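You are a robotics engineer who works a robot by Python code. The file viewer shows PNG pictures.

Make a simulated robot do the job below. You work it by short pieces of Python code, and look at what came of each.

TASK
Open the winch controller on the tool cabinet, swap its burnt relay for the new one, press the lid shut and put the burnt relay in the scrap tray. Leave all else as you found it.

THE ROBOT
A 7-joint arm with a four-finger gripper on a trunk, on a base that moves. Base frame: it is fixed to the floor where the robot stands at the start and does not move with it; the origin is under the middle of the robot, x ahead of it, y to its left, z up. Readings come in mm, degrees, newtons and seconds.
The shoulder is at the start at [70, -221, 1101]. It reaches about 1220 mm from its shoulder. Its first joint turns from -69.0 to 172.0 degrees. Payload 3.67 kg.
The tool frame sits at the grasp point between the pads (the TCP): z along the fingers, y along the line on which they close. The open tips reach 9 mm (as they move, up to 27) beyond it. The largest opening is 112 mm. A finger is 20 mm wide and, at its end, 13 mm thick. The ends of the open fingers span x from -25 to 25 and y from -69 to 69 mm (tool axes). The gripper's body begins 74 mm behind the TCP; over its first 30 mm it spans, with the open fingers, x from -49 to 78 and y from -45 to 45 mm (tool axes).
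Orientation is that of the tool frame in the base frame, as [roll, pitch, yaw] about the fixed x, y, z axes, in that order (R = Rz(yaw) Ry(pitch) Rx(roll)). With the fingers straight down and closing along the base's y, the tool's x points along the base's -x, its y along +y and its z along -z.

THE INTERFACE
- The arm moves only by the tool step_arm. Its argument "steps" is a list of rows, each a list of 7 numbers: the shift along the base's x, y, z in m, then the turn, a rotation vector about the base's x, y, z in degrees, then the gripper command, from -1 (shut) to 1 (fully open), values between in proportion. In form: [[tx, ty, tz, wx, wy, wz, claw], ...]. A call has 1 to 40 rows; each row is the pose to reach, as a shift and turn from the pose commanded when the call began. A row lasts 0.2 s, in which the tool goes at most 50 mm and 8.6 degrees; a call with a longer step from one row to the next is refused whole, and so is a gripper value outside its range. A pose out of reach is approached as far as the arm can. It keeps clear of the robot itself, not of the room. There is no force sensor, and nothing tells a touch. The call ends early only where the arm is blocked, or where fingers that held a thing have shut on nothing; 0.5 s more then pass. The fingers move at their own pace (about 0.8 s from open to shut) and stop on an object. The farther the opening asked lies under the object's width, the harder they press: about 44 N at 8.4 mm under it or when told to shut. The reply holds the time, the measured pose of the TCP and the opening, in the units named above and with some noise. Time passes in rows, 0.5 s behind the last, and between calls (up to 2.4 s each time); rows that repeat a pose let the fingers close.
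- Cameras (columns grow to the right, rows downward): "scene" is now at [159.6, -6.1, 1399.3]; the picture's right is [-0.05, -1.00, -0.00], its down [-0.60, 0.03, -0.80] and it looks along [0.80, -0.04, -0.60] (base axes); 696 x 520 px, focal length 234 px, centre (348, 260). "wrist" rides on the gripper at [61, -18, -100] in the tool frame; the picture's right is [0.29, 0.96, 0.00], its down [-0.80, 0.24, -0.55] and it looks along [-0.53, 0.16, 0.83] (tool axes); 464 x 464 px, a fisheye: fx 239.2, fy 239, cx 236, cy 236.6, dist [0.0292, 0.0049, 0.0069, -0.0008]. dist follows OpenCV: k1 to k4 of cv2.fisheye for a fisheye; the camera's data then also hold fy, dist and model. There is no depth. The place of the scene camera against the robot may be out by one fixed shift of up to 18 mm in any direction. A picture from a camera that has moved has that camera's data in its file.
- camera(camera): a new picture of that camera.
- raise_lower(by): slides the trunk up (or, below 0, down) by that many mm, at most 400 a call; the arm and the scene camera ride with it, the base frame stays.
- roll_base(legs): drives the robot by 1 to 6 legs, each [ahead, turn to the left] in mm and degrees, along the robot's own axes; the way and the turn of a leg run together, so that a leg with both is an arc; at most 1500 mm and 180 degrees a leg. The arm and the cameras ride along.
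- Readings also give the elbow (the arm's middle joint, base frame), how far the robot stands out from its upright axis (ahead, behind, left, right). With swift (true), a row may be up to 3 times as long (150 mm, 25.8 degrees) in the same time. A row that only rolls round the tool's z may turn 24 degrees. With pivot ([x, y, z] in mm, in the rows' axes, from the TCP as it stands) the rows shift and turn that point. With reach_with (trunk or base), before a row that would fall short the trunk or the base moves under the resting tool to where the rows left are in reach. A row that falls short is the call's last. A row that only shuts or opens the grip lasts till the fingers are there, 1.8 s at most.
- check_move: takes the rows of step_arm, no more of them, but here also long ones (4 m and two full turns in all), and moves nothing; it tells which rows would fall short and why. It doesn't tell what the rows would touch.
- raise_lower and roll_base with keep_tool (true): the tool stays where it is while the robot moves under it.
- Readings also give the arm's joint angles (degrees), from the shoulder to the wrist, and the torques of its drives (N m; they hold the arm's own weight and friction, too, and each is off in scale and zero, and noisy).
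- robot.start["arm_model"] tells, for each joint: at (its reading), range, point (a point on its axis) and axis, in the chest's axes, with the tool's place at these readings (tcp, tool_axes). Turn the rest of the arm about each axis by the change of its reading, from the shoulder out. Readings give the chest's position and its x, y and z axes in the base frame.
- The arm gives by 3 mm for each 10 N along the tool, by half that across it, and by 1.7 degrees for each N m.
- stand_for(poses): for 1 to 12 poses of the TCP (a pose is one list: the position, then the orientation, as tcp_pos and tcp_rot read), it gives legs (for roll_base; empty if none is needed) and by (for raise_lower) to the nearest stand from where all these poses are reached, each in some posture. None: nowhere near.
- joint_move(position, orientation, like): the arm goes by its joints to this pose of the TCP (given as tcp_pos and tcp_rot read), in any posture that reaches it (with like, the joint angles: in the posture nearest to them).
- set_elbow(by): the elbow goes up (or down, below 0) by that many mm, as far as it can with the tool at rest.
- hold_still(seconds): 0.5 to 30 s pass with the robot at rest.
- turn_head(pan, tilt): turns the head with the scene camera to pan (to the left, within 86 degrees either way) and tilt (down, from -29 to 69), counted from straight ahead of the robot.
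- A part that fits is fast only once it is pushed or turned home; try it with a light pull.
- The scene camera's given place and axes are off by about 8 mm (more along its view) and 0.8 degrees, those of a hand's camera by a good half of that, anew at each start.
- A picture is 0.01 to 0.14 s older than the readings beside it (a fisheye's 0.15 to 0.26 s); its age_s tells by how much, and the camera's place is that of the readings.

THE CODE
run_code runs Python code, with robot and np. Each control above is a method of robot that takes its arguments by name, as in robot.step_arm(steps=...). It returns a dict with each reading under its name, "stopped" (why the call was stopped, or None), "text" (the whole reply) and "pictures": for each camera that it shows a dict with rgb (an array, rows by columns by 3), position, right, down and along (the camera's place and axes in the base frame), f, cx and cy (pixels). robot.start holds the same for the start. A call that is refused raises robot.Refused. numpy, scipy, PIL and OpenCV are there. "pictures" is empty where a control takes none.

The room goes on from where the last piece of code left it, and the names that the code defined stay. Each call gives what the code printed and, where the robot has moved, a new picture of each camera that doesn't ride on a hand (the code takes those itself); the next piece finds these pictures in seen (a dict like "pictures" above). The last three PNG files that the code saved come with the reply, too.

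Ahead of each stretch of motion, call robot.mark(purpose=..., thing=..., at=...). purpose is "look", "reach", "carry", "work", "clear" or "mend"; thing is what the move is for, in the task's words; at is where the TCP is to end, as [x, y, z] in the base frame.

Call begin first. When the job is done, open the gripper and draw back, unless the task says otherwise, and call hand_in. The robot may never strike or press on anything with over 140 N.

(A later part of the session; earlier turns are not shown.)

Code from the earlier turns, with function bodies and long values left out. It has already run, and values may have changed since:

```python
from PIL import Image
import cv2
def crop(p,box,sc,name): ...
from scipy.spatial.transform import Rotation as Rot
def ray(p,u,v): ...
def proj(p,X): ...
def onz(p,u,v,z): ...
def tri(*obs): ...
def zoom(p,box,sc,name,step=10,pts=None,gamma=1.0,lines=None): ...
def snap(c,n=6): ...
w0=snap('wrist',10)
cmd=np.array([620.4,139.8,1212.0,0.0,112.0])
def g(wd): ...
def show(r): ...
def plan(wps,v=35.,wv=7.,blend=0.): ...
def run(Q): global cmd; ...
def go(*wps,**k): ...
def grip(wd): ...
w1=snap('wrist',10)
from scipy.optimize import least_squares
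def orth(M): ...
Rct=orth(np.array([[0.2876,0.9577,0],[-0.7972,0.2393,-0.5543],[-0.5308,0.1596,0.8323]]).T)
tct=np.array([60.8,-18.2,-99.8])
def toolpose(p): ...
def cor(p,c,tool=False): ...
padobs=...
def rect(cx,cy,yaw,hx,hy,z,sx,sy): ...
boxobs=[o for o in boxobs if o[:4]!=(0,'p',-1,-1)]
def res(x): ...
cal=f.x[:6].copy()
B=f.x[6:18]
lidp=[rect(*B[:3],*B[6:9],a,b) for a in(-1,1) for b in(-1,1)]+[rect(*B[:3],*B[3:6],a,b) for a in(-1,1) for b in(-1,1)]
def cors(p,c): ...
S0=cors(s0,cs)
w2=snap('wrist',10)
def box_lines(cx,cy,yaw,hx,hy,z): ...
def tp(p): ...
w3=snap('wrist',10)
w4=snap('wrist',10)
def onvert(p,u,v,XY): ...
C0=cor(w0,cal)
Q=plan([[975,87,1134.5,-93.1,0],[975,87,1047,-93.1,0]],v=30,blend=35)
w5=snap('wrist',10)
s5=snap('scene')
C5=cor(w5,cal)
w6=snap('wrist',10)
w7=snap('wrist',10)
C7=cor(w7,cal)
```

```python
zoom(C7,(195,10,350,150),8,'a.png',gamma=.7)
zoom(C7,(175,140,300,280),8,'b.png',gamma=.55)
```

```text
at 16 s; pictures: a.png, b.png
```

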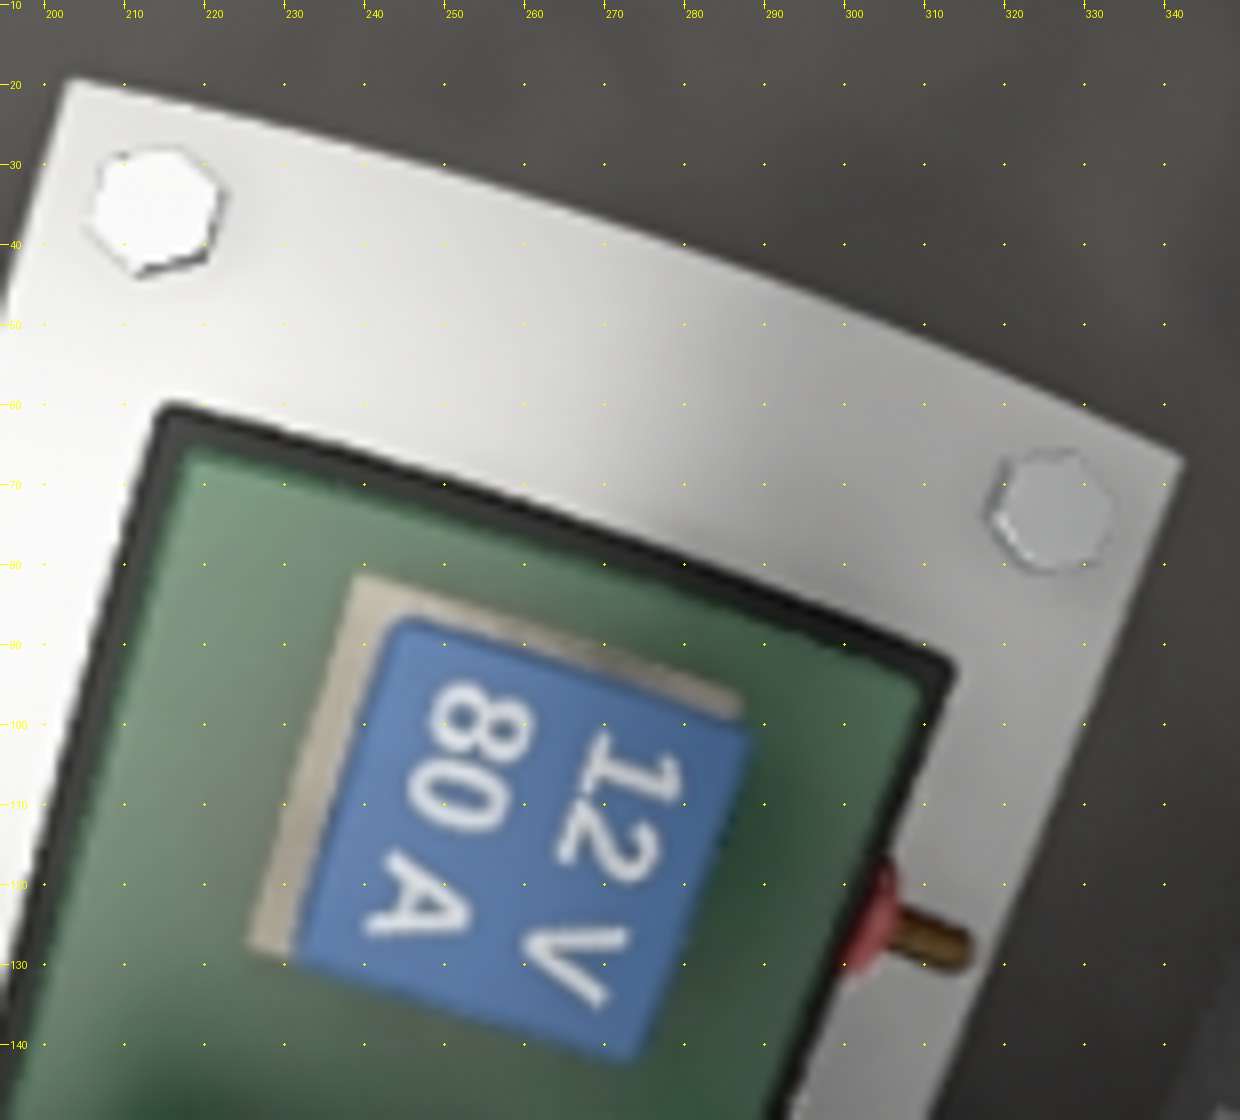

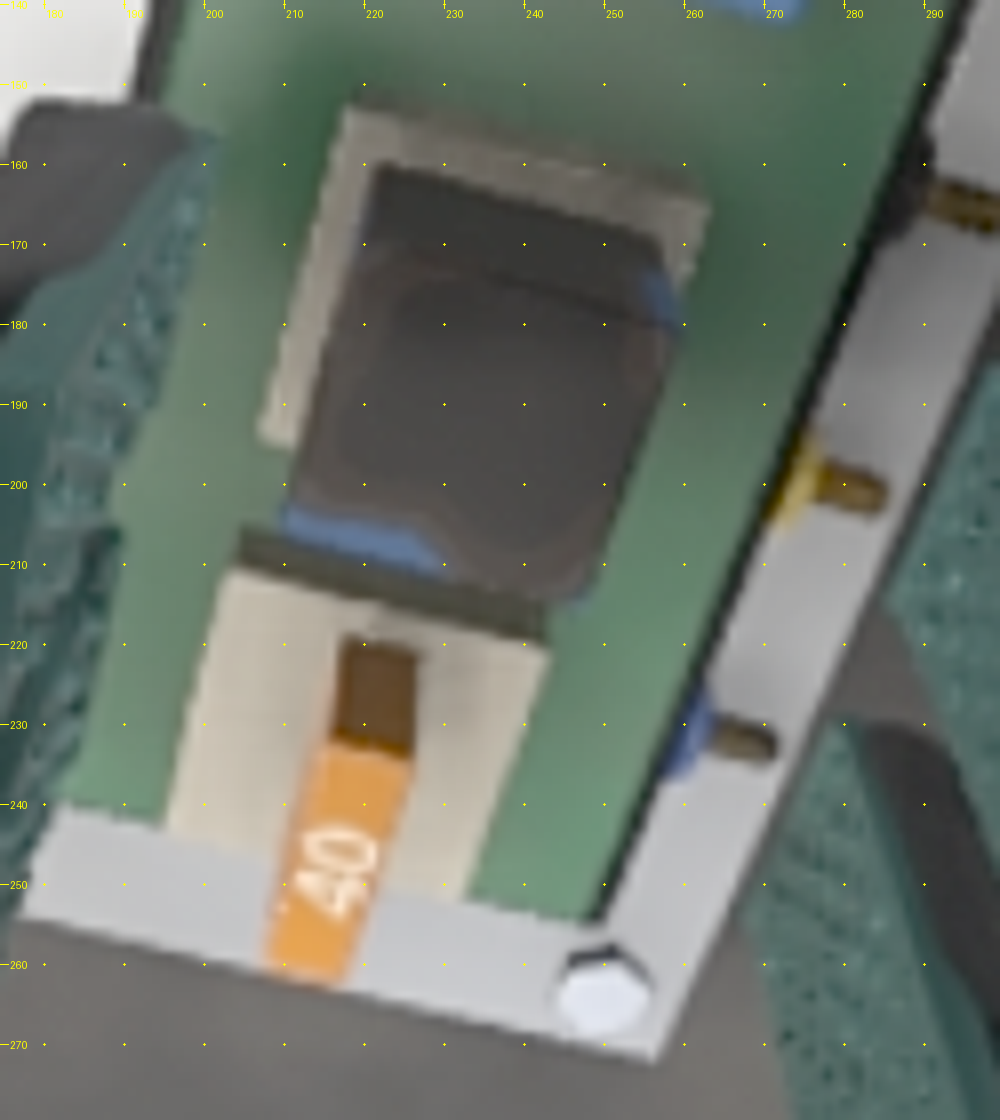

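```python
V={0:w0,1:w1,2:w2,3:w3,4:w4,5:w5,7:w7}
CM={0:[620.4,139.8,1212],1:[812,93,1145],2:[846,94.6,1092],3:[847,93.8,1061.5],4:[847,93.8,1134.5],5:[975,87,1039.5],7:[847,92,1075]}
obs=list(boxobs)+[(2,'p',-1,1,210.8,27.3),(2,'p',1,1,337.8,72.3),(2,'l',-1,1,217.3,57.2),(2,'l',1,1,334.2,98.5),(2,'l',1,-1,254.3,280.6),
(3,'p',-1,1,204.6,16.3),(3,'p',1,1,351.5,69.4),(3,'l',-1,1,210,46.6),(3,'l',1,1,354.3,100),(4,'p',-1,1,210.8,36.3),(4,'p',1,1,321,73),
(5,'p',1,-1,139.3,266.7),(5,'p',1,1,186.5,3.7),(5,'b',-1,1,39,35),(5,'b',1,1,135.5,39),(5,'b',1,-1,113,246.3),(5,'bb',1,1,144.6,43.5),(5,'bb',1,-1,119.7,236.5),(5,'c',1,1,124.8,43.2),(5,'c',1,-1,106.5,244),
(5,'s1',-1,1,42.8,50.2),(5,'s1',1,1,87.3,51.3),(5,'s1',1,-1,80.2,107.7),(5,'s0',-1,1,38.4,131.3),(5,'s0',1,1,78.3,137),(5,'s0',1,-1,77.5,185.2),(5,'s0b',1,1,86.3,134),
(5,'r1',1,1,53.5,53.7),(5,'r1',1,-1,48.5,106.3),(5,'r1',-1,-1,13.3,103),(5,'r0',-1,1,16,147),(5,'r0',1,1,48.3,153.2),(5,'r0',1,-1,50.7,195),(5,'r0',-1,-1,19.5,187.3),
(7,'p',-1,1,203,19),(7,'p',1,1,342.8,66.7),(7,'p',1,-1,256.5,272.3),(7,'b',-1,1,214.5,59.3),(7,'b',1,1,314.3,92.3),(7,'c',-1,1,218.2,65.5),(7,'c',1,1,310,95),(7,'c',1,-1,247.3,254.8),
(7,'s1',-1,1,238.8,81),(7,'s1',1,1,287.7,96.4),(7,'s1',-1,-1,225.1,128),(7,'s0',-1,-1,206.5,194.3),(7,'s0',1,1,263.5,165.5),
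(7,'r1',-1,1,243.5,85.8),(7,'r1',1,1,289.2,100.2),(7,'r1',1,-1,274.2,143),(7,'r1',-1,-1,230.8,129.8),(7,'r0',-1,-1,208.8,205.7),(7,'r0',1,-1,247.3,215.7),(7,'r0',1,1,259.7,180.7)]
pads=list(padobs)+[(7,0,-1,202.2,156.5),(7,0,1,298.5,185),(7,1,1,285,214.5),(7,2,1,278.8,229.2),(7,3,1,267.3,253.5)]
par=dict(cal=cal.copy(),box=B[:3].copy(),p=B[3:6].copy(),l=B[6:9].copy(),f=B[9:12].copy(),b=np.array([39,81,977.]),c=np.array([36,78,979.]),s=np.array([17,17,991.]),r=np.array([14,14,1021.]),
 o0=np.array([0,-2.]),o1=np.array([0,52.]),d0=np.zeros(2),d1=np.zeros(2),padx=np.array([24.4,5.3]),off=np.zeros(3),pad0=np.array([56,9.]),pad1=np.array([28.8,24.7]),pad7=np.array([26.8,25]))
for i in V: par['v%d'%i]=np.zeros(6)
padw={0:112.1,1:57.6,7:53.5}
def camv(p,c,d):
    T,R=toolpose(p); R=Rot.from_rotvec(np.radians(d[3:])).as_matrix()@R; T=T+d[:3]
    Rc=R@Rot.from_rotvec(np.radians(c[3:6])).as_matrix()@Rct
    q=dict(p); q['position']=T+R@(tct+c[:3]); q['right'],q['down'],q['along']=Rc.T; q['T']=T; q['Rt']=R; return q
def bx(P,x,y,z):
    cx,cy,a=P['box']; a=np.radians(a); return np.array([cx+x*np.cos(a)-y*np.sin(a),cy+x*np.sin(a)+y*np.cos(a),z])
def mpt(P,k,sx,sy):
    h=P[k[0]].copy(); o=np.zeros(2)
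    if k=='fb': h[2]=P['l'][2]
    if k=='bb': h[2]=P['p'][2]
    if k[0] in 'sr':
        o=P['o'+k[1]].copy()
        if k[0]=='r': o+=P['d'+k[1]]
        if k.endswith('b'): h[2]=P['c' if k[0]=='s' else 's'][2]
    return bx(P,o[0]+sx*h[0],o[1]+sy*h[1],h[2])
def solve(par,fun,keys=None,**kw):
    keys=keys or list(par); sz=[len(par[k]) for k in keys]; ix=np.r_[0,np.cumsum(sz)]
    def un(x): P=dict(par); P.update({k:x[ix[i]:ix[i+1]] for i,k in enumerate(keys)}); return P
    f=least_squares(lambda x:fun(un(x)),np.concatenate([par[k] for k in keys]).astype(float),**kw)
    sd=np.sqrt(np.diag(np.linalg.pinv(f.jac.T@f.jac)))
    return un(f.x),{k:sd[ix[i]:ix[i+1]] for i,k in enumerate(keys)},f.fun
def fun(P):
    c=P['cal']; r=[c[:3]/3,c[3:]/.4,(P['padx']-[24.5,5.3])/.5,[(P['pad0'][1]-9)/.7],P['off']/2]
    C={}
    for i in V:
        d=P['v%d'%i]; C[i]=camv(V[i],c,d); r+=[d[:3]/1,d[3:]/.07,(C[i]['T']-CM[i]-P['off'])/.9]
    ct=cor(w0,c,True); xo,xi=P['padx']
    for i in padw: r.append([(P['pad%d'%i][0]-padw[i]/2)/.3])
    for i,k,sd,u,v in pads: r.append((proj(ct,[[xo,xi,-xi,-xo][k],sd*P['pad%d'%i][0],P['pad%d'%i][1]])-[u,v])/.6)
    for i,k,sx,sy,u,v in obs: r.append((proj(C[i],mpt(P,k,sx,sy))-[u,v])/(1.2 if k[0]=='f' else .4))
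    return np.concatenate(r)
par,sd,rr=solve(par,fun)
for k in par: print(k,par[k],sd[k])
e=rr[-2*len(obs):].reshape(-1,2); print(e.std(),[(o[:4],x) for o,x in zip(obs,e) if np.abs(x).max()>1.7])
for i in V: print(i,camv(V[i],par['cal'],par['v%d'%i])['T']-CM[i])
print(mpt(par,'r0',0,0),mpt(par,'s0',0,0))
```

```text
cal [-1.77 -1.31  3.79 -0.1   0.14  0.01] [0.34 0.27 0.82 0.09 0.09 0.09]
box [846.26  92.53  -2.93] [0.42 0.48 0.1 ]
p [ 60.24 115.33 959.  ] [0.23 0.38 1.16]
l [  38.99   81.19 1029.98] [0.18 0.29 1.06]
f [   5.73   29.15 1053.24] [0.45 0.44 1.48]
b [ 39.53  82.04 976.  ] [0.2  0.31 1.16]
c [ 35.4   77.65 981.45] [0.2  0.31 1.15]
s [ 17.66  17.56 993.25] [0.12 0.11 1.12]
r [  14.02   13.87 1019.89] [0.09 0.09 1.06]
o0 [-0.38 -2.51] [0.2  0.22]
o1 [-0.19 52.17] [0.18 0.24]
d0 [-0.02  0.05] [0.21 0.2 ]
d1 [ 0.05 -0.04] [0.18 0.15]
padx [24.47  5.25] [0.16 0.12]
off [ 0.13 -0.17 -1.18] [0.49 0.49 0.49]
pad0 [55.99  8.79] [0.24 0.68]
pad1 [28.99 25.  ] [0.16 0.78]
pad7 [26.85 24.97] [0.18 0.82]
v0 [ 0.19 -0.08 -0.3  -0.01  0.01  0.02] [0.67 0.61 0.62 0.07 0.07 0.06]
v1 [ 0.73 -0.57 -0.02 -0.03 -0.02 -0.02] [0.45 0.44 0.54 0.06 0.07 0.06]
v2 [-0.01 -1.1  -0.14 -0.    0.03 -0.01] [0.42 0.42 0.51 0.07 0.07 0.06]
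v3 [-0.38  1.12 -0.01  0.01  0.   -0.01] [0.42 0.42 0.54 0.07 0.07 0.06]
v4 [-0.14 -0.22  0.75 -0.   -0.01 -0.03] [0.5  0.5  0.66 0.07 0.07 0.07]
v5 [-0.32  0.12  0.08  0.   -0.02  0.01] [0.57 0.46 0.52 0.06 0.07 0.06]
v7 [-0.1   0.77 -0.06  0.01 -0.01  0.02] [0.42 0.41 0.49 0.06 0.07 0.06]
0.7149541387327777 [((0, 'p', 1, -1), array([1.38, 1.81])), ((5, 'c', 1, -1), array([-0.41,  2.35])), ((5, 's0b', 1, 1), array([ 2.36, -0.7 ])), ((5, 'r0', -1, 1), array([-1.94, -0.36]))]
0 [ 0.39 -0.26 -1.4 ]
1 [ 0.02 -1.81 -0.67]
2 [-1.79 -0.03  0.06]
3 [-1.19  0.41 -1.21]
4 [ 0.87  0.2  -2.1 ]
5 [ 1.45 -0.25 -1.13]
7 [ 1.2   0.49 -2.03]
[ 845.73   90.09 1019.89] [845.75  90.05 993.25]
at 16 s; pictures: none, as the robot has not moved
```

```python
cal=par['cal'].copy()
robot.mark(purpose='reach',thing='burnt relay',at=[845.7,90,1024])
Q=plan([[845.5,89.7,1025,-92.9,42]],v=18)
q=Q[-1].copy(); q[4]=0
r=run(np.vstack([Q,q]))
w8=snap('wrist',10); tp(w8); C8=cor(w8,cal)
def mlines(P,ks):
    L=[]
    for k in ks:
        c=[mpt(P,k,*s) for s in((-1,-1),(1,-1),(1,1),(-1,1))]; L+=[(c[i],c[(i+1)%4]) for i in range(4)]
    return L
def mpts(P,ks): return [mpt(P,k,a,b) for k in ks for a in(-1,1) for b in(-1,1)]
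zoom(C8,(130,0,400,340),3.6,'a.png',step=20,gamma=.7,pts=mpts(par,['p','b','s0','s1','r0','r1']))
```

```text
{'stopped': None, 't': 17.6, 'tcp_pos': [845.4, 89.2, 1027.1], 'tcp_rot': [180.0, 0.0, 87.0], 'width': 27.8, 'joint angles': [136.8, -14.5, 16.9, 73.0, -1.7, -61.9, 115.9], 'joint torques': [48.88, 13.42, 0.16, -14.09, -0.21, -0.17, -0.19], 'chest position': [1.8, 0.2, 1101.6]}
cmd [ 845.5   89.7 1025.   -92.9    0. ]
tool [ 845.71   90.19 1026.58] [  0.03   0.03 -92.94]
at 18 s; pictures: scene, a.png
```

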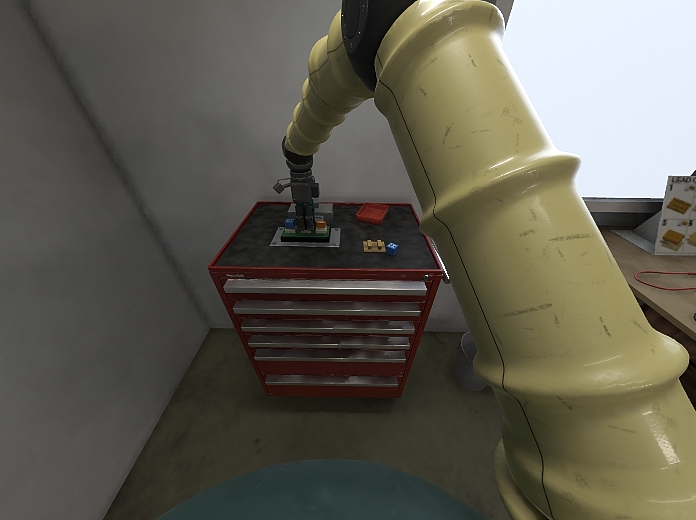

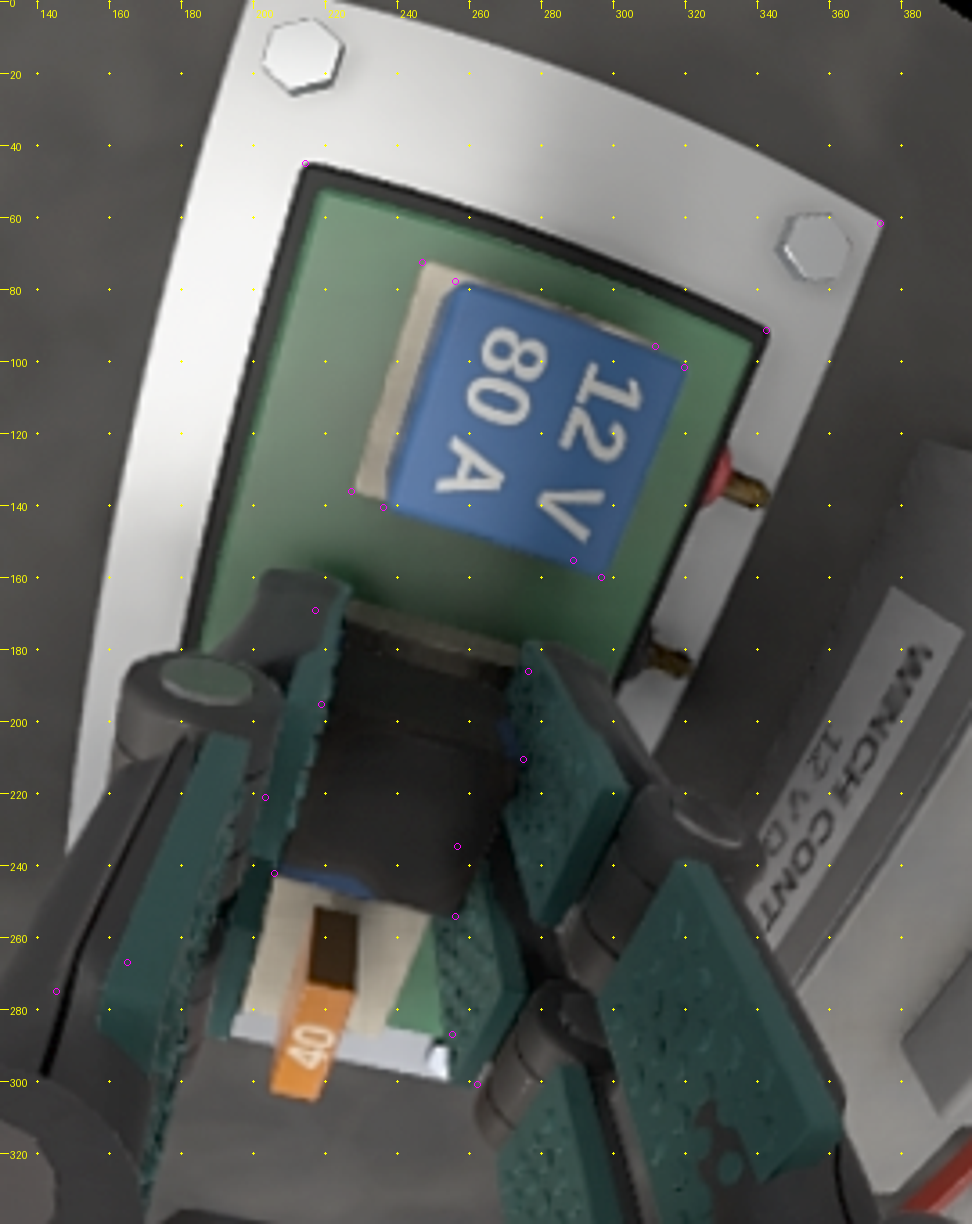

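```python
rel_cmd=cmd.copy()
robot.mark(purpose='work',thing='burnt relay',at=[845.5,89.7,1085])
r=run([cmd+[0,0,dz,0,0] for dz in(3,7,11,16,22,30,42,54,60)])
w9=snap('wrist',10); tp(w9); s9=snap('scene',10); C9=cor(w9,cal)
zoom(C9,(170,70,330,290),5,'a.png',step=20,gamma=.6,pts=mpts(par,['p','b','s0','s1','r1']))
zoom(s9,(270,180,345,250),13,'b.png',gamma=.7)
```

```text
{'stopped': None, 't': 19.7, 'tcp_pos': [846.5, 89.6, 1087.3], 'tcp_rot': [180.0, 0.0, 87.1], 'width': 27.8, 'joint angles': [139.2, -13.7, 17.9, 69.9, -1.9, -67.5, 116.0], 'joint torques': [48.85, 13.21, 0.08, -15.74, -0.15, 0.0, -0.14], 'chest position': [-0.1, -0.6, 1099.3]}
cmd [ 845.5   89.7 1085.   -92.9    0. ]
tool [ 847.75   91.31 1085.92] [ -0.02  -0.03 -92.91]
at 20 s; pictures: scene, a.png, b.png
```

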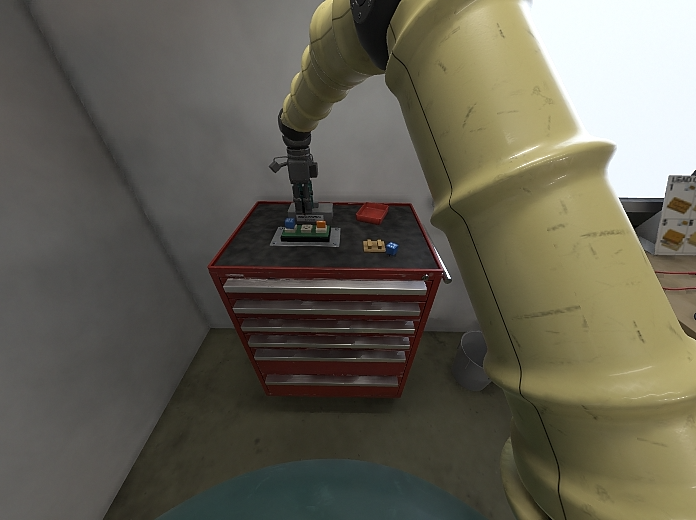

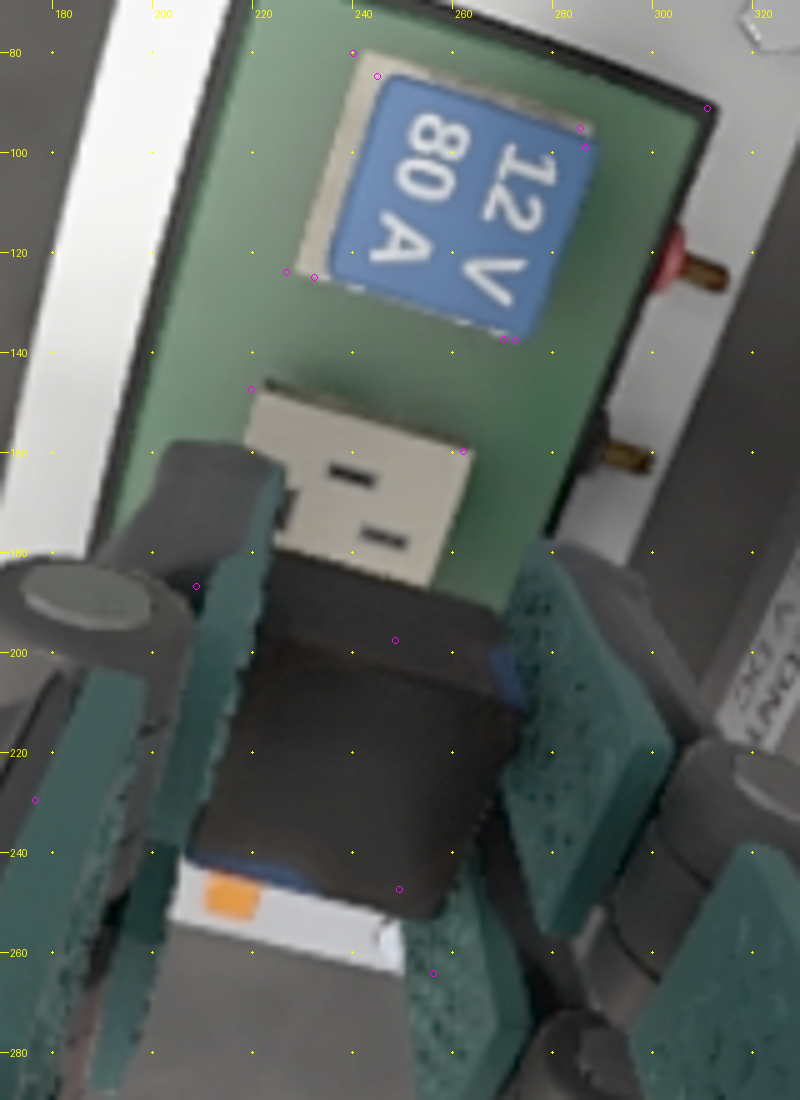

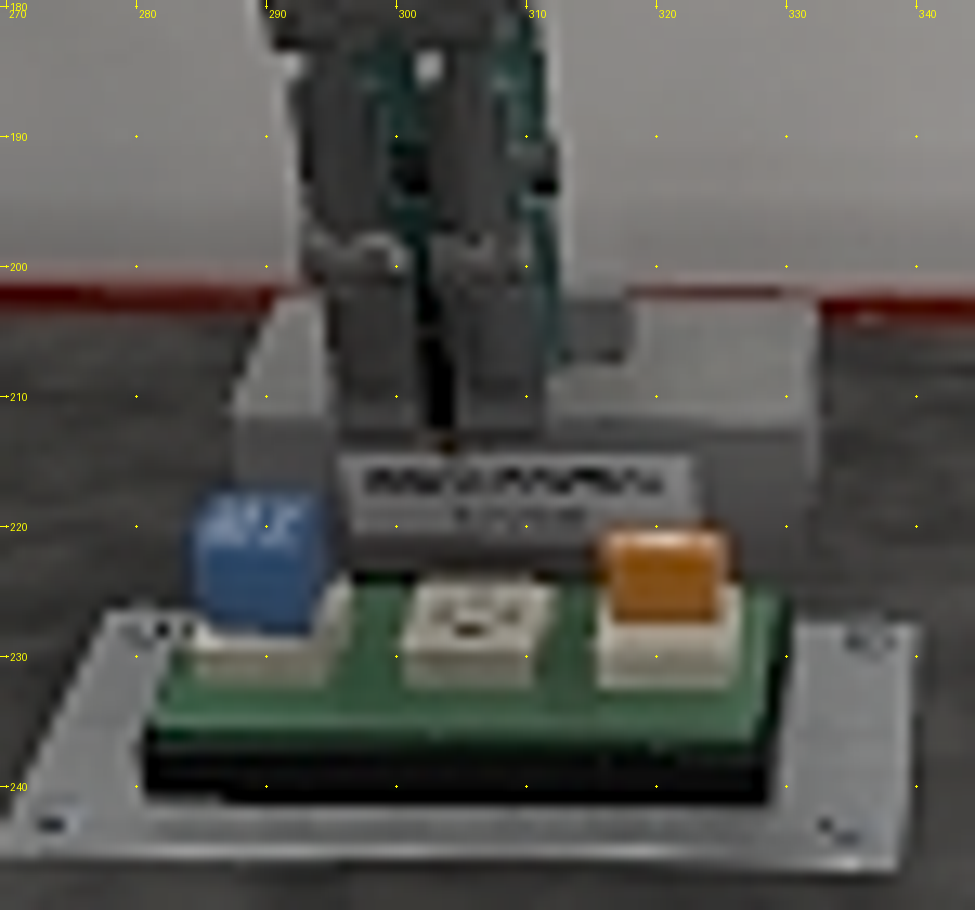

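```python
C0=camv(w0,cal,par['v0']); C5=camv(w5,cal,par['v5'])
zt=994
c0=[onz(C0,u,v,zt) for u,v in((33,160.3),(42.2,172.8),(31.8,178.7),(26,170.8))]; print(np.array(c0))
c5=[onz(C5,u,v,zt) for u,v in((31.3,323.7),(46.8,334.8),(41.5,339),(27.3,328.3))]; print(np.array(c5))
print('pin',onz(C0,48.5,161.5,957),onz(C5,42,311,957),onz(S0,389,255.5,957))
def topview(p,c,half,z,sc,name=None,gamma=.8):
    n=int(2*half*sc); a=(np.arange(n)+.5)/sc-half
    X=np.stack([c[0]-a[:,None]+0*a[None],c[1]-a[None]+0*a[:,None],np.full((n,n),z)],-1)
    uv=proj(p,X).astype(np.float32); im=cv2.remap(p['rgb'],uv[...,0],uv[...,1],cv2.INTER_CUBIC)
    im=(255*(im/255.)**gamma).astype(np.uint8)
    if name: Image.fromarray(im).save(name)
    return im
Image.fromarray(np.hstack([topview(C0,(731,-180),30,zt,7),topview(C5,(731,-180),30,zt,7),topview(C9,(846,90),30,993.3,7)])).save('a.png')
print('wood',[onz(C5,u,v,961) for u,v in((36.5,281.5),(73,294.5),(78.5,314),(74,321.7))])
```

```text
[[ 711.71 -179.89  994.  ]
 [ 730.68 -160.51  994.  ]
 [ 746.2  -186.81  994.  ]
 [ 733.67 -199.34  994.  ]]
[[ 734.5  -158.05  994.  ]
 [ 756.29 -175.59  994.  ]
 [ 736.84 -198.78  994.  ]
 [ 716.85 -179.47  994.  ]]
pin [ 725.68 -176.19  957.  ] [ 724.18 -177.68  957.  ] [ 727.15 -173.99  957.  ]
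wood [array([746.42, -98.1 , 961.  ]), array([ 806.4 , -100.95,  961.  ]), array([ 804.52, -143.89,  961.  ]), array([ 790.08, -169.8 ,  961.  ])]
at 20 s; pictures: a.png
```

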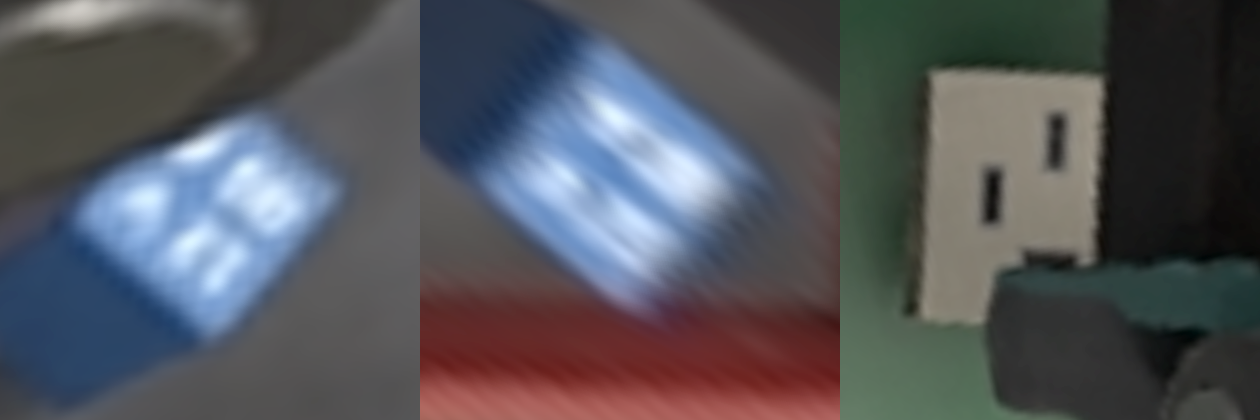

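```python
robot.mark(purpose='carry',thing='burnt relay',at=[860,-85,999])
Q=plan([[860,-85,1085,-92.9,0],[860,-85,1007,-92.9,0]],v=32,blend=45)
r=run(np.vstack([Q,[860,-85,1002,-92.9,0],[860,-85,999,-92.9,0]]))
w10=snap('wrist',16); tp(w10); s10=snap('scene',10); C10=cor(w10,cal)
zoom(C10,(0,0,464,360),2.8,'a.png',step=20,gamma=.7,pts=mpts(par,['p','b','s0','s1','r1']))
u,v=proj(C10,[733,-180,975]).astype(int)
zoom(C10,(u-35,v-40,u+45,v+35),13,'b.png',gamma=.6)
zoom(s10,(320,190,410,265),12,'c.png',gamma=.7)
```

```text
{'stopped': None, 't': 22.2, 'tcp_pos': [860.6, -85.0, 998.9], 'tcp_rot': [180.0, 0.0, 87.0], 'width': 27.8, 'joint angles': [136.8, -3.2, 11.5, 80.5, -6.7, -56.7, 107.3], 'joint torques': [51.84, 5.13, 1.48, -14.58, -0.22, 0.03, -0.14], 'chest position': [0.4, 0.4, 1101.7]}
cmd [860.  -85.  999.  -92.9   0. ]
tool [861.48 -85.46 998.21] [  0.08   0.02 -93.05]
at 22 s; pictures: scene, a.png, b.png, c.png
```

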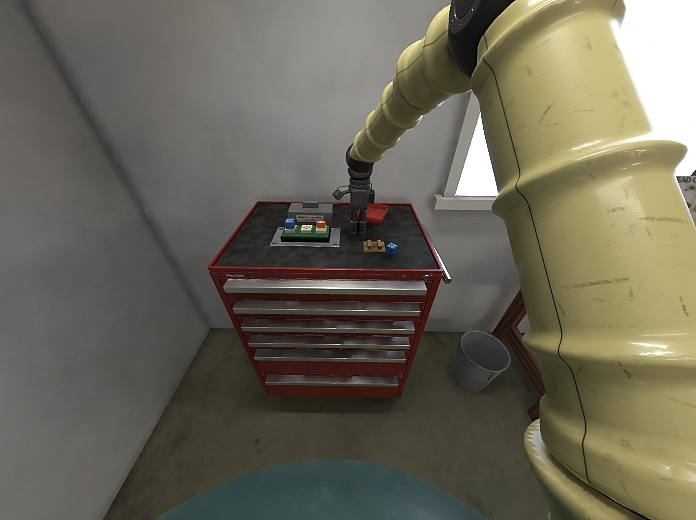

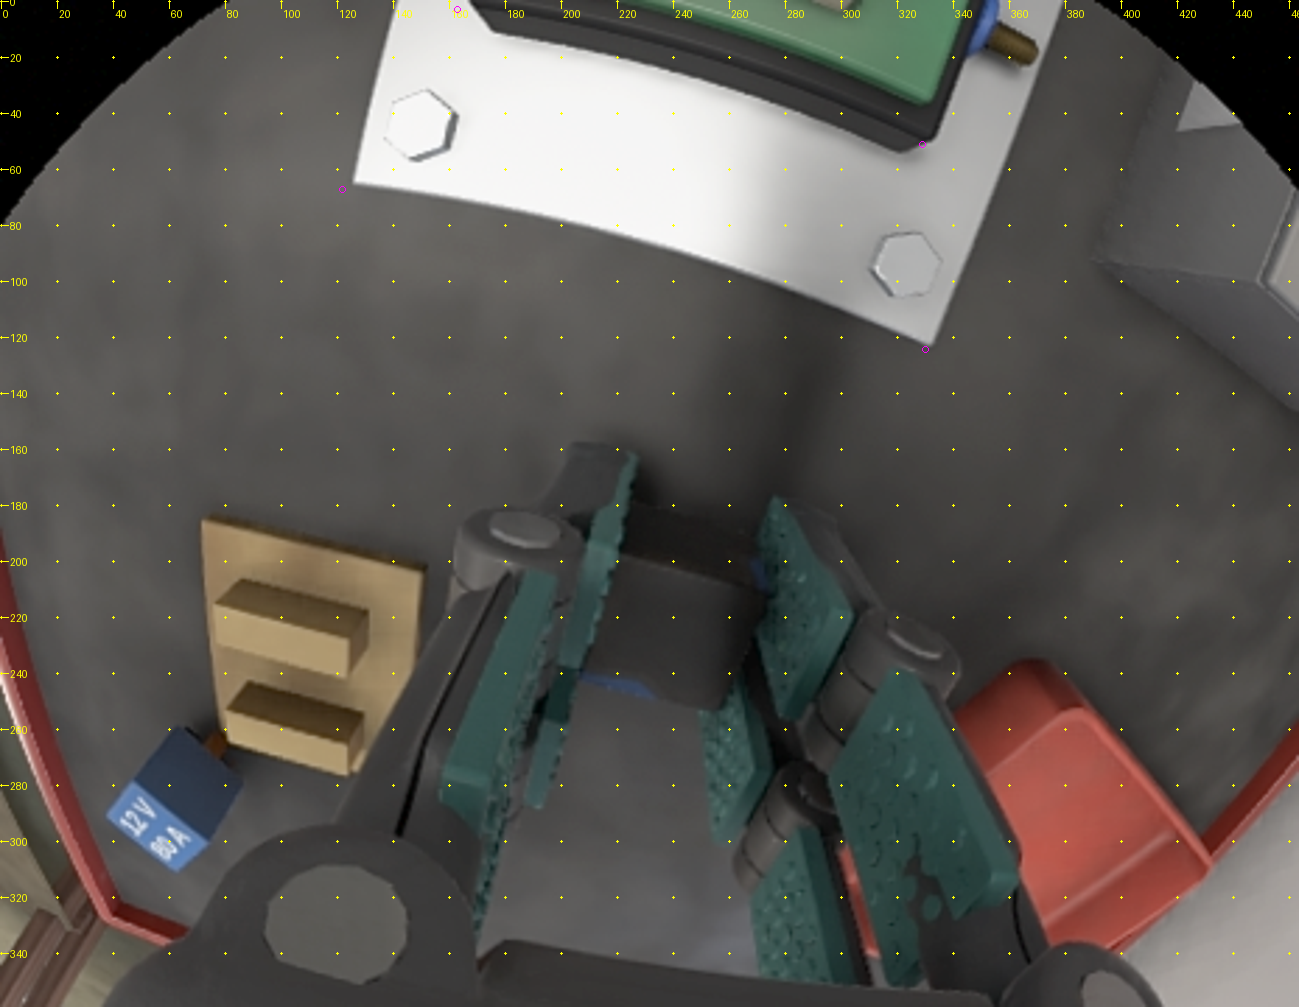

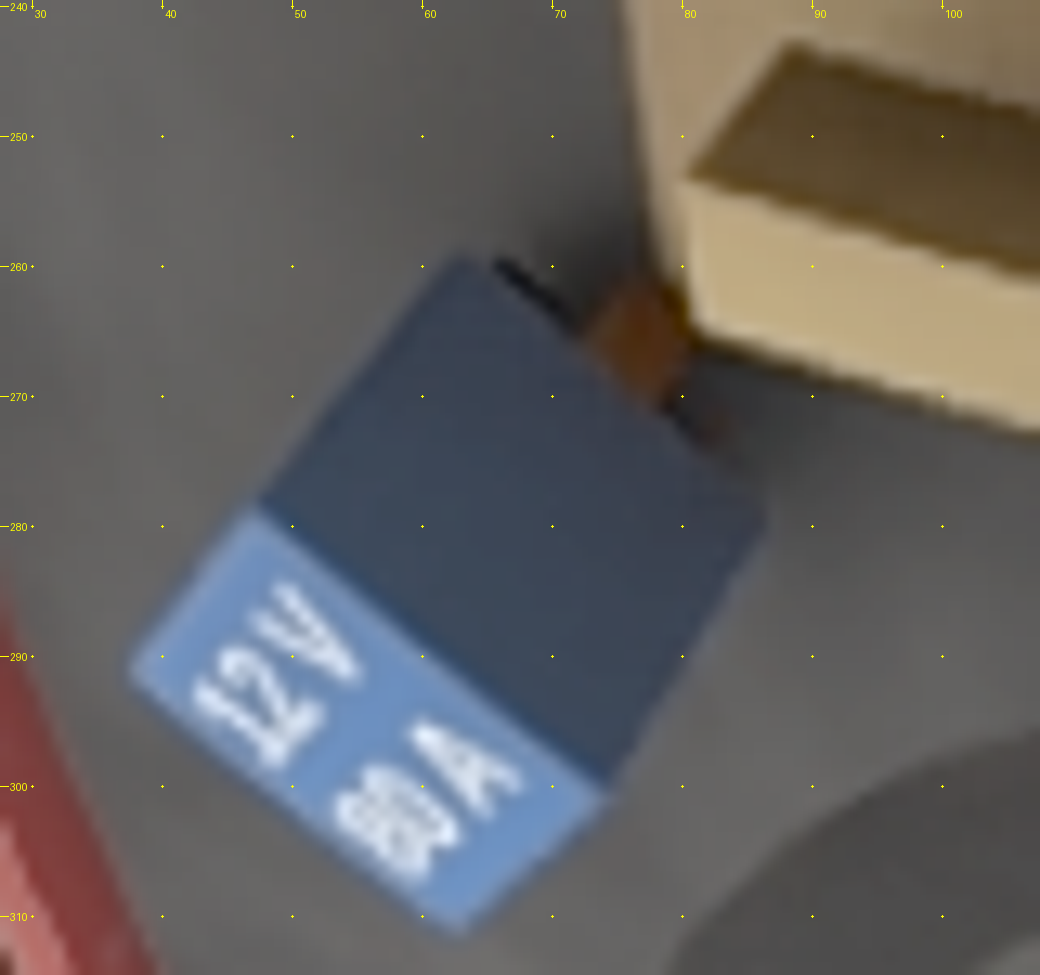

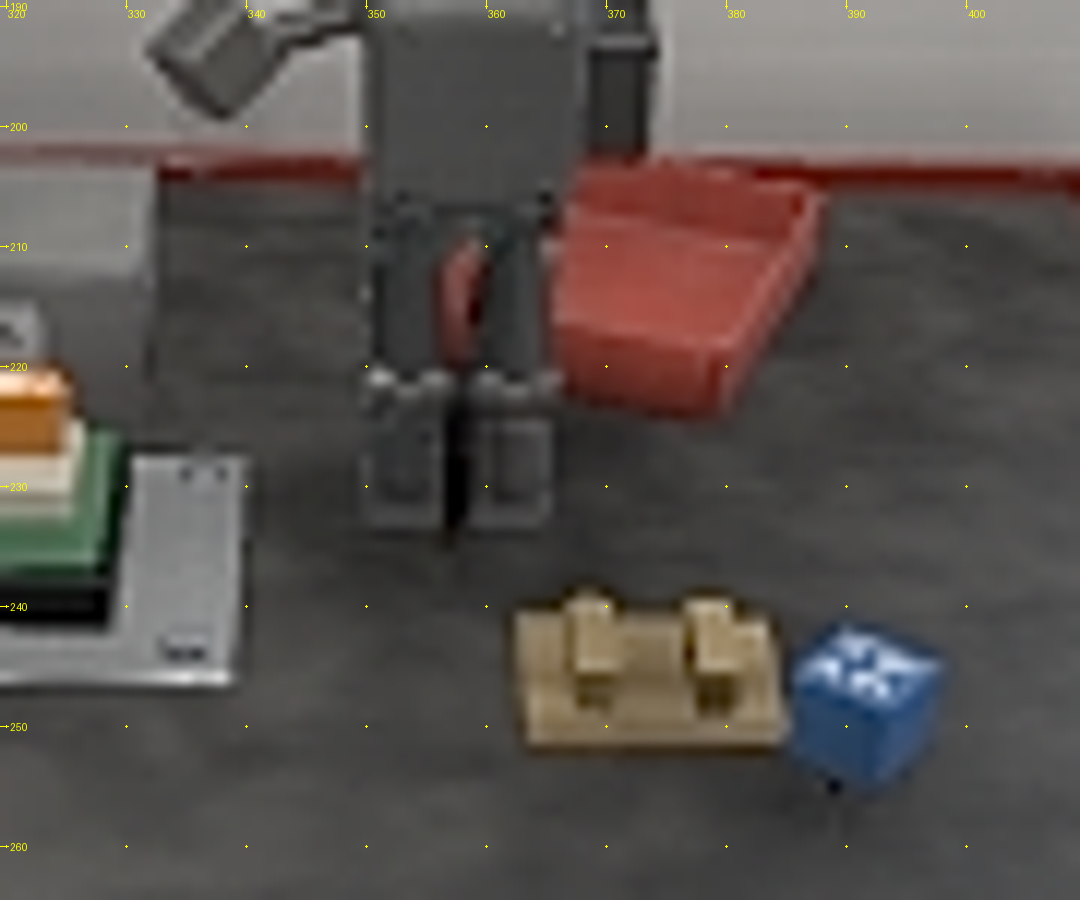

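```python
V[10]=w10; CM[10]=[860,-85,999]; par['v10']=np.zeros(6)
V[8]=w8; CM[8]=[845.5,89.7,1025]; par['v8']=np.zeros(6)
par['n']=np.array([733,-180,137,992.])
_mpt=mpt
def mpt(P,k,sx,sy):
    if k[0]=='n':
        n=P['n']; return rect(n[0],n[1],n[2],P['r'][0],P['r'][1],n[3]-(P['r'][2]-P['s'][2] if k=='nb' else 0),sx,sy)
    return _mpt(P,k,sx,sy)
obs+=[(10,'p',-1,-1,125.5,64.6),(10,'p',1,-1,332.7,122.8),(10,'bb',-1,-1,175.5,10.7),(10,'bb',1,-1,322,54.2),
(10,'n',1,-1,46.8,278),(10,'n',-1,-1,74.7,300.8),(10,'n',-1,1,62.7,311.9),(10,'n',1,1,37,291),
(5,'n',1,-1,31.3,323.7),(5,'n',-1,-1,46.8,334.8),(5,'n',-1,1,41.5,339),(5,'n',1,1,27.3,328.3),(0,'n',1,1,33,160.3),(0,'n',1,-1,42.2,172.8),(0,'n',-1,1,26,170.8),
(8,'p',1,1,375.2,61.2),(8,'b',-1,1,214.6,44.3),(8,'b',1,1,343.6,91),(8,'s1',-1,1,247.5,72),(8,'s1',-1,-1,227.8,135.8),(8,'r1',-1,1,256.3,77.3),(8,'r1',1,1,320.8,101),(8,'r1',1,-1,297.3,160),(8,'r1',-1,-1,236.3,140.7)]
par,sd,rr=solve(par,fun)
for k in ('cal','box','p','l','s','r','n','v8','v10'): print(k,par[k],sd[k])
e=rr[-2*len(obs):].reshape(-1,2); print(e.std(),[(o[:4],x) for o,x in zip(obs,e) if np.abs(x).max()>2])
for i in V: print(i,camv(V[i],par['cal'],par['v%d'%i])['T'],camv(V[i],par['cal'],par['v%d'%i])['T']-CM[i])
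print(mpt(par,'r0',0,0))
cal=par['cal'].copy(); C10=camv(w10,cal,par['v10'])
print('tray',[onz(C10,u,v,z) for u,v,z in((385,252,984),(432,308,984),(368,235,956))])
print('rail',tri((C10,80.5,253.2),(C5,46.3,313.3)),tri((C10,123.5,276.5),(C5,68.7,325)))
```

```text
cal [-1.91 -1.34  3.84 -0.09  0.17 -0.04] [0.32 0.25 0.81 0.08 0.08 0.09]
box [846.43  92.86  -2.87] [0.37 0.42 0.09]
p [ 60.03 115.05 959.49] [0.18 0.28 1.02]
l [  38.9    80.98 1030.36] [0.16 0.24 1.  ]
s [ 17.6   17.49 993.62] [0.1  0.09 1.  ]
r [  14.     13.86 1020.11] [0.07 0.07 0.96]
n [ 733.69 -181.1   140.    992.36] [0.63 0.83 0.51 1.05]
v8 [ 0.02 -0.08 -0.93  0.01  0.01 -0.02] [0.37 0.36 0.47 0.07 0.07 0.06]
v10 [-1.28 -0.89  0.33  0.    0.01  0.05] [0.44 0.5  0.46 0.07 0.07 0.06]
0.6856044743919072 [((5, 'p', 1, 1), array([-1.35, -2.02])), ((5, 'c', 1, -1), array([-0.37,  2.27])), ((5, 's0b', 1, 1), array([ 2.28, -0.66]))]
0 [ 621.22  139.56 1210.86] [ 0.82 -0.24 -1.14]
1 [ 812.28   91.31 1144.32] [ 0.28 -1.69 -0.68]
2 [ 844.4    94.74 1092.12] [-1.6   0.14  0.12]
3 [ 845.99   94.41 1060.37] [-1.01  0.61 -1.13]
4 [ 848.02   94.09 1132.48] [ 1.02  0.29 -2.02]
5 [ 976.3    86.98 1038.42] [ 1.3  -0.02 -1.08]
7 [ 848.34   92.62 1072.98] [ 1.34  0.62 -2.02]
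10 [860.2  -86.35 998.53] [ 0.2  -1.35 -0.47]
8 [ 845.73   90.11 1025.66] [0.23 0.41 0.66]
[ 845.85   90.32 1020.11]
tray [array([960.59, -86.2 , 984.  ]), array([1068.5 , -134.05,  984.  ]), array([963.71, -90.39, 956.  ])]
rail (array([ 759.3, -140.8,  978.3]), [0.2, 0.2]) (array([ 791.6, -156.4,  975.9]), [0.5, 0.5])
at 22 s; pictures: none, as the robot has not moved
```

```python
burntpark=cmd.copy()
robot.mark(purpose='clear',thing='burnt relay',at=[860,-85,999])
grip(48)
w11=snap('wrist',8)
robot.mark(purpose='reach',thing='new relay',at=[733.7,-181.1,1035])
r=go([860,-85,1055,-92.9,50],[733.4,-181.1,1035,50,50],v=25,wv=8,blend=18)
w12=snap('wrist',12); tp(w12); C12=cor(w12,cal)
zoom(C12,(0,0,464,360),2.6,'a.png',step=20,gamma=.7,pts=mpts(par,['n','p']))
zoom(C12,(185,135,305,260),8,'b.png',gamma=.7,pts=mpts(par,['n']))
zoom(w11,(150,130,330,300),4,'c.png',gamma=.6)
```

```text
{'stopped': None, 't': 23.0, 'tcp_pos': [861.2, -85.6, 999.1], 'tcp_rot': [180.0, 0.0, 87.0], 'width': 48.0, 'joint angles': [136.8, -3.2, 11.5, 80.6, -6.7, -56.6, 107.3], 'joint torques': [51.06, 5.71, 1.68, -14.36, -0.22, 0.05, -0.13], 'chest position': [0.3, 0.3, 1101.7]}
cmd [860.  -85.  999.  -92.9  48. ]
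{'stopped': None, 't': 27.7, 'tcp_pos': [731.7, -180.9, 1035.7], 'tcp_rot': [-179.7, 0.1, -130.0], 'width': 51.2, 'joint angles': [141.6, 28.8, 34.8, 102.9, -47.9, -63.7, -8.4], 'joint torques': [43.16, -7.56, 12.63, -9.59, -0.2, 0.09, -0.11], 'chest position': [-0.5, -0.2, 1100.0]}
cmd [ 733.4 -181.1 1035.    50.    50. ]
tool [ 733.34 -180.98 1033.93] [-0.14  0.02 50.06]
at 28 s; pictures: scene, a.png, b.png, c.png
```

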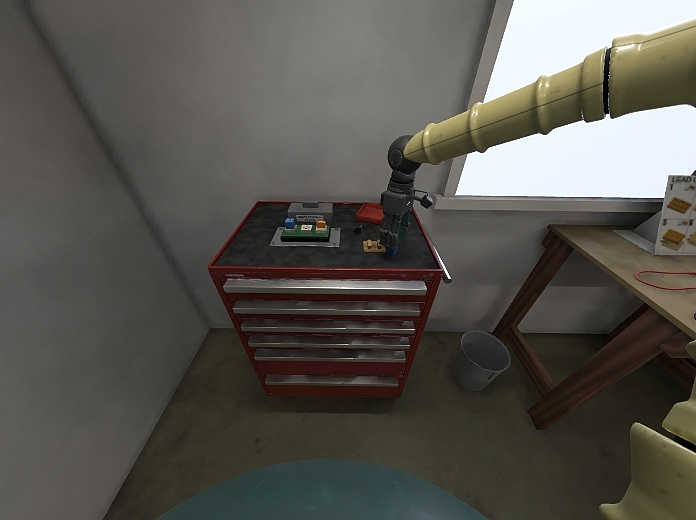

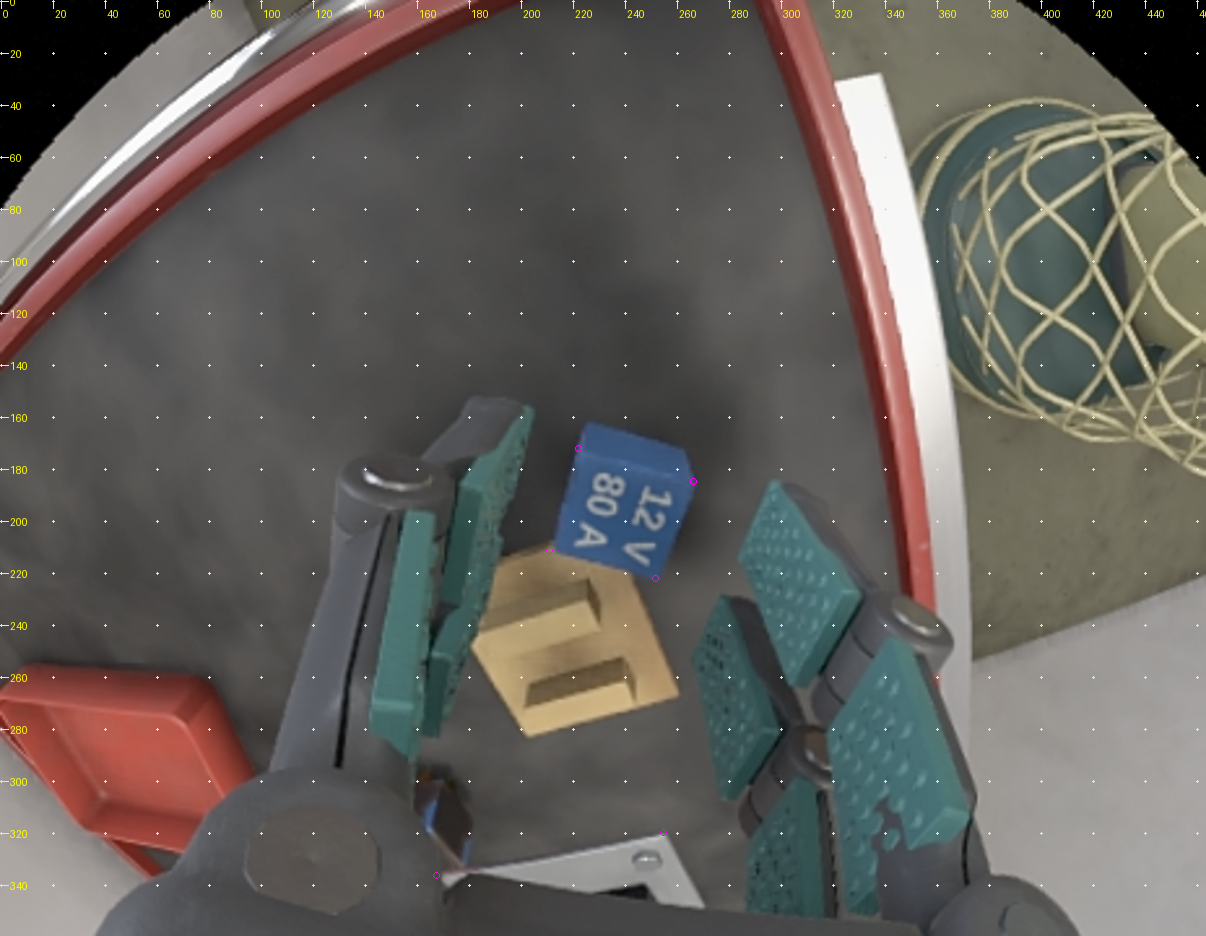

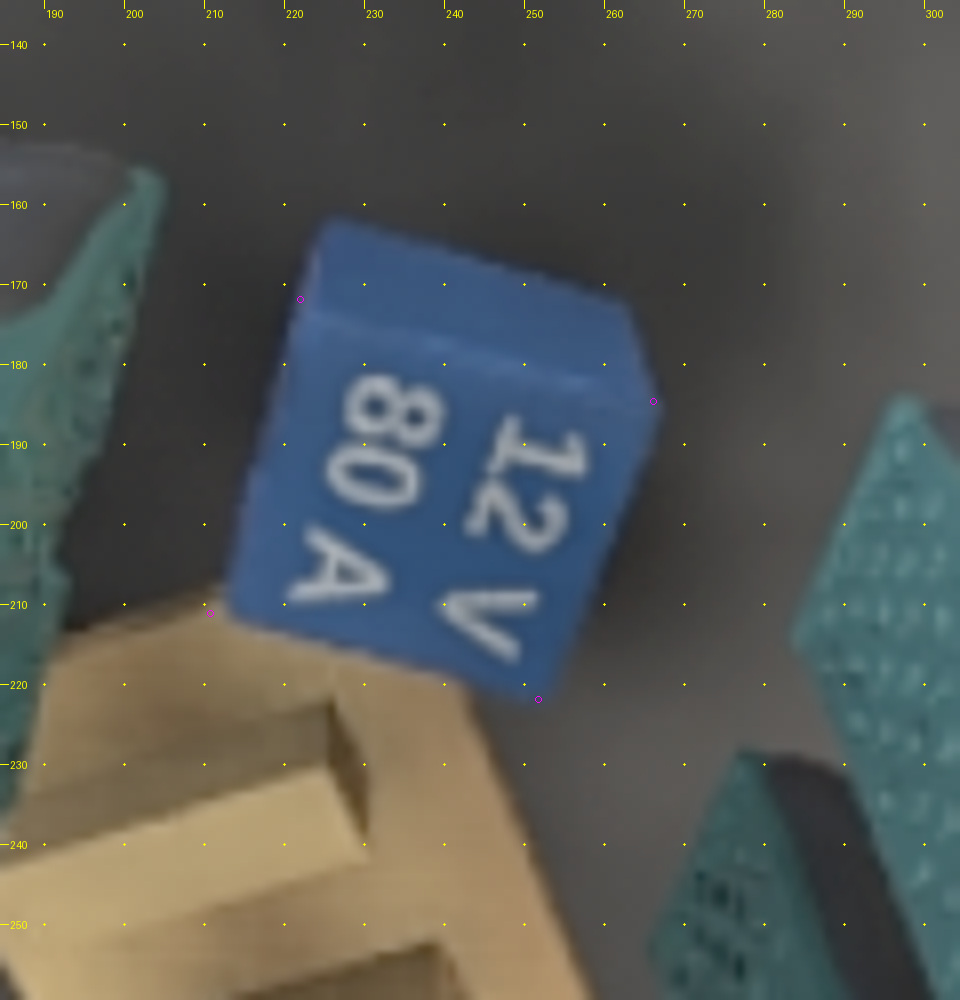

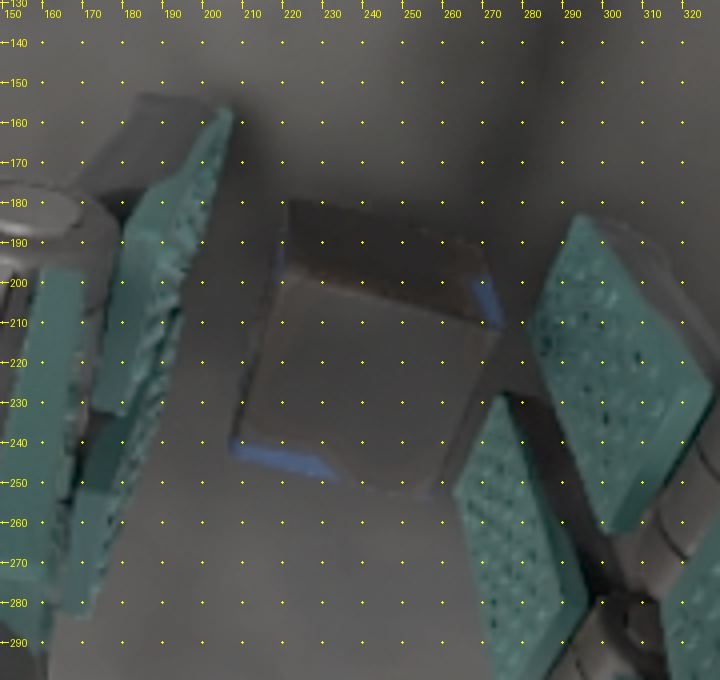

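```python
robot.mark(purpose='reach',thing='new relay',at=[733,-180.6,998.5])
Q=plan([[733,-180.6,998.5,50,40]],v=15)
q=Q[-1].copy(); q[4]=0
r=run(np.vstack([Q,q]))
w13=snap('wrist',12); tp(w13); C13=cor(w13,cal)
C8=camv(w8,cal,par['v8'])
ref=[C8['Rt'].T@(X-C8['T']) for X in mpts(par,['r0','r0b'])]; print(np.array(ref))
zoom(cor(w13,cal,True),(180,150,305,275),8,'a.png',gamma=.6,pts=ref)
zoom(cor(w8,cal,True),(180,150,305,275),8,'b.png',gamma=.5,pts=ref)
```

```text
{'stopped': None, 't': 29.4, 'tcp_pos': [732.8, -180.5, 998.4], 'tcp_rot': [179.9, 0.2, -129.9], 'width': 28.1, 'joint angles': [139.3, 28.5, 33.9, 104.1, -49.8, -60.5, -7.2], 'joint torques': [43.58, -7.55, 12.98, -9.33, -0.2, 0.0, -0.15], 'chest position': [0.2, -0.8, 1101.7]}
cmd [ 733.  -180.6  998.5   50.     0. ]
tool [ 733.09 -179.42  995.98] [-0.02 -0.08 50.06]
[[-13.67 -13.87   5.53]
 [ 14.05 -13.91   5.55]
 [-13.62  14.14   5.54]
 [ 14.09  14.09   5.56]
 [-13.68 -13.88  32.03]
 [ 14.03 -13.92  32.04]
 [-13.64  14.13  32.03]
 [ 14.08  14.09  32.05]]
at 29 s; pictures: scene, a.png, b.png
```

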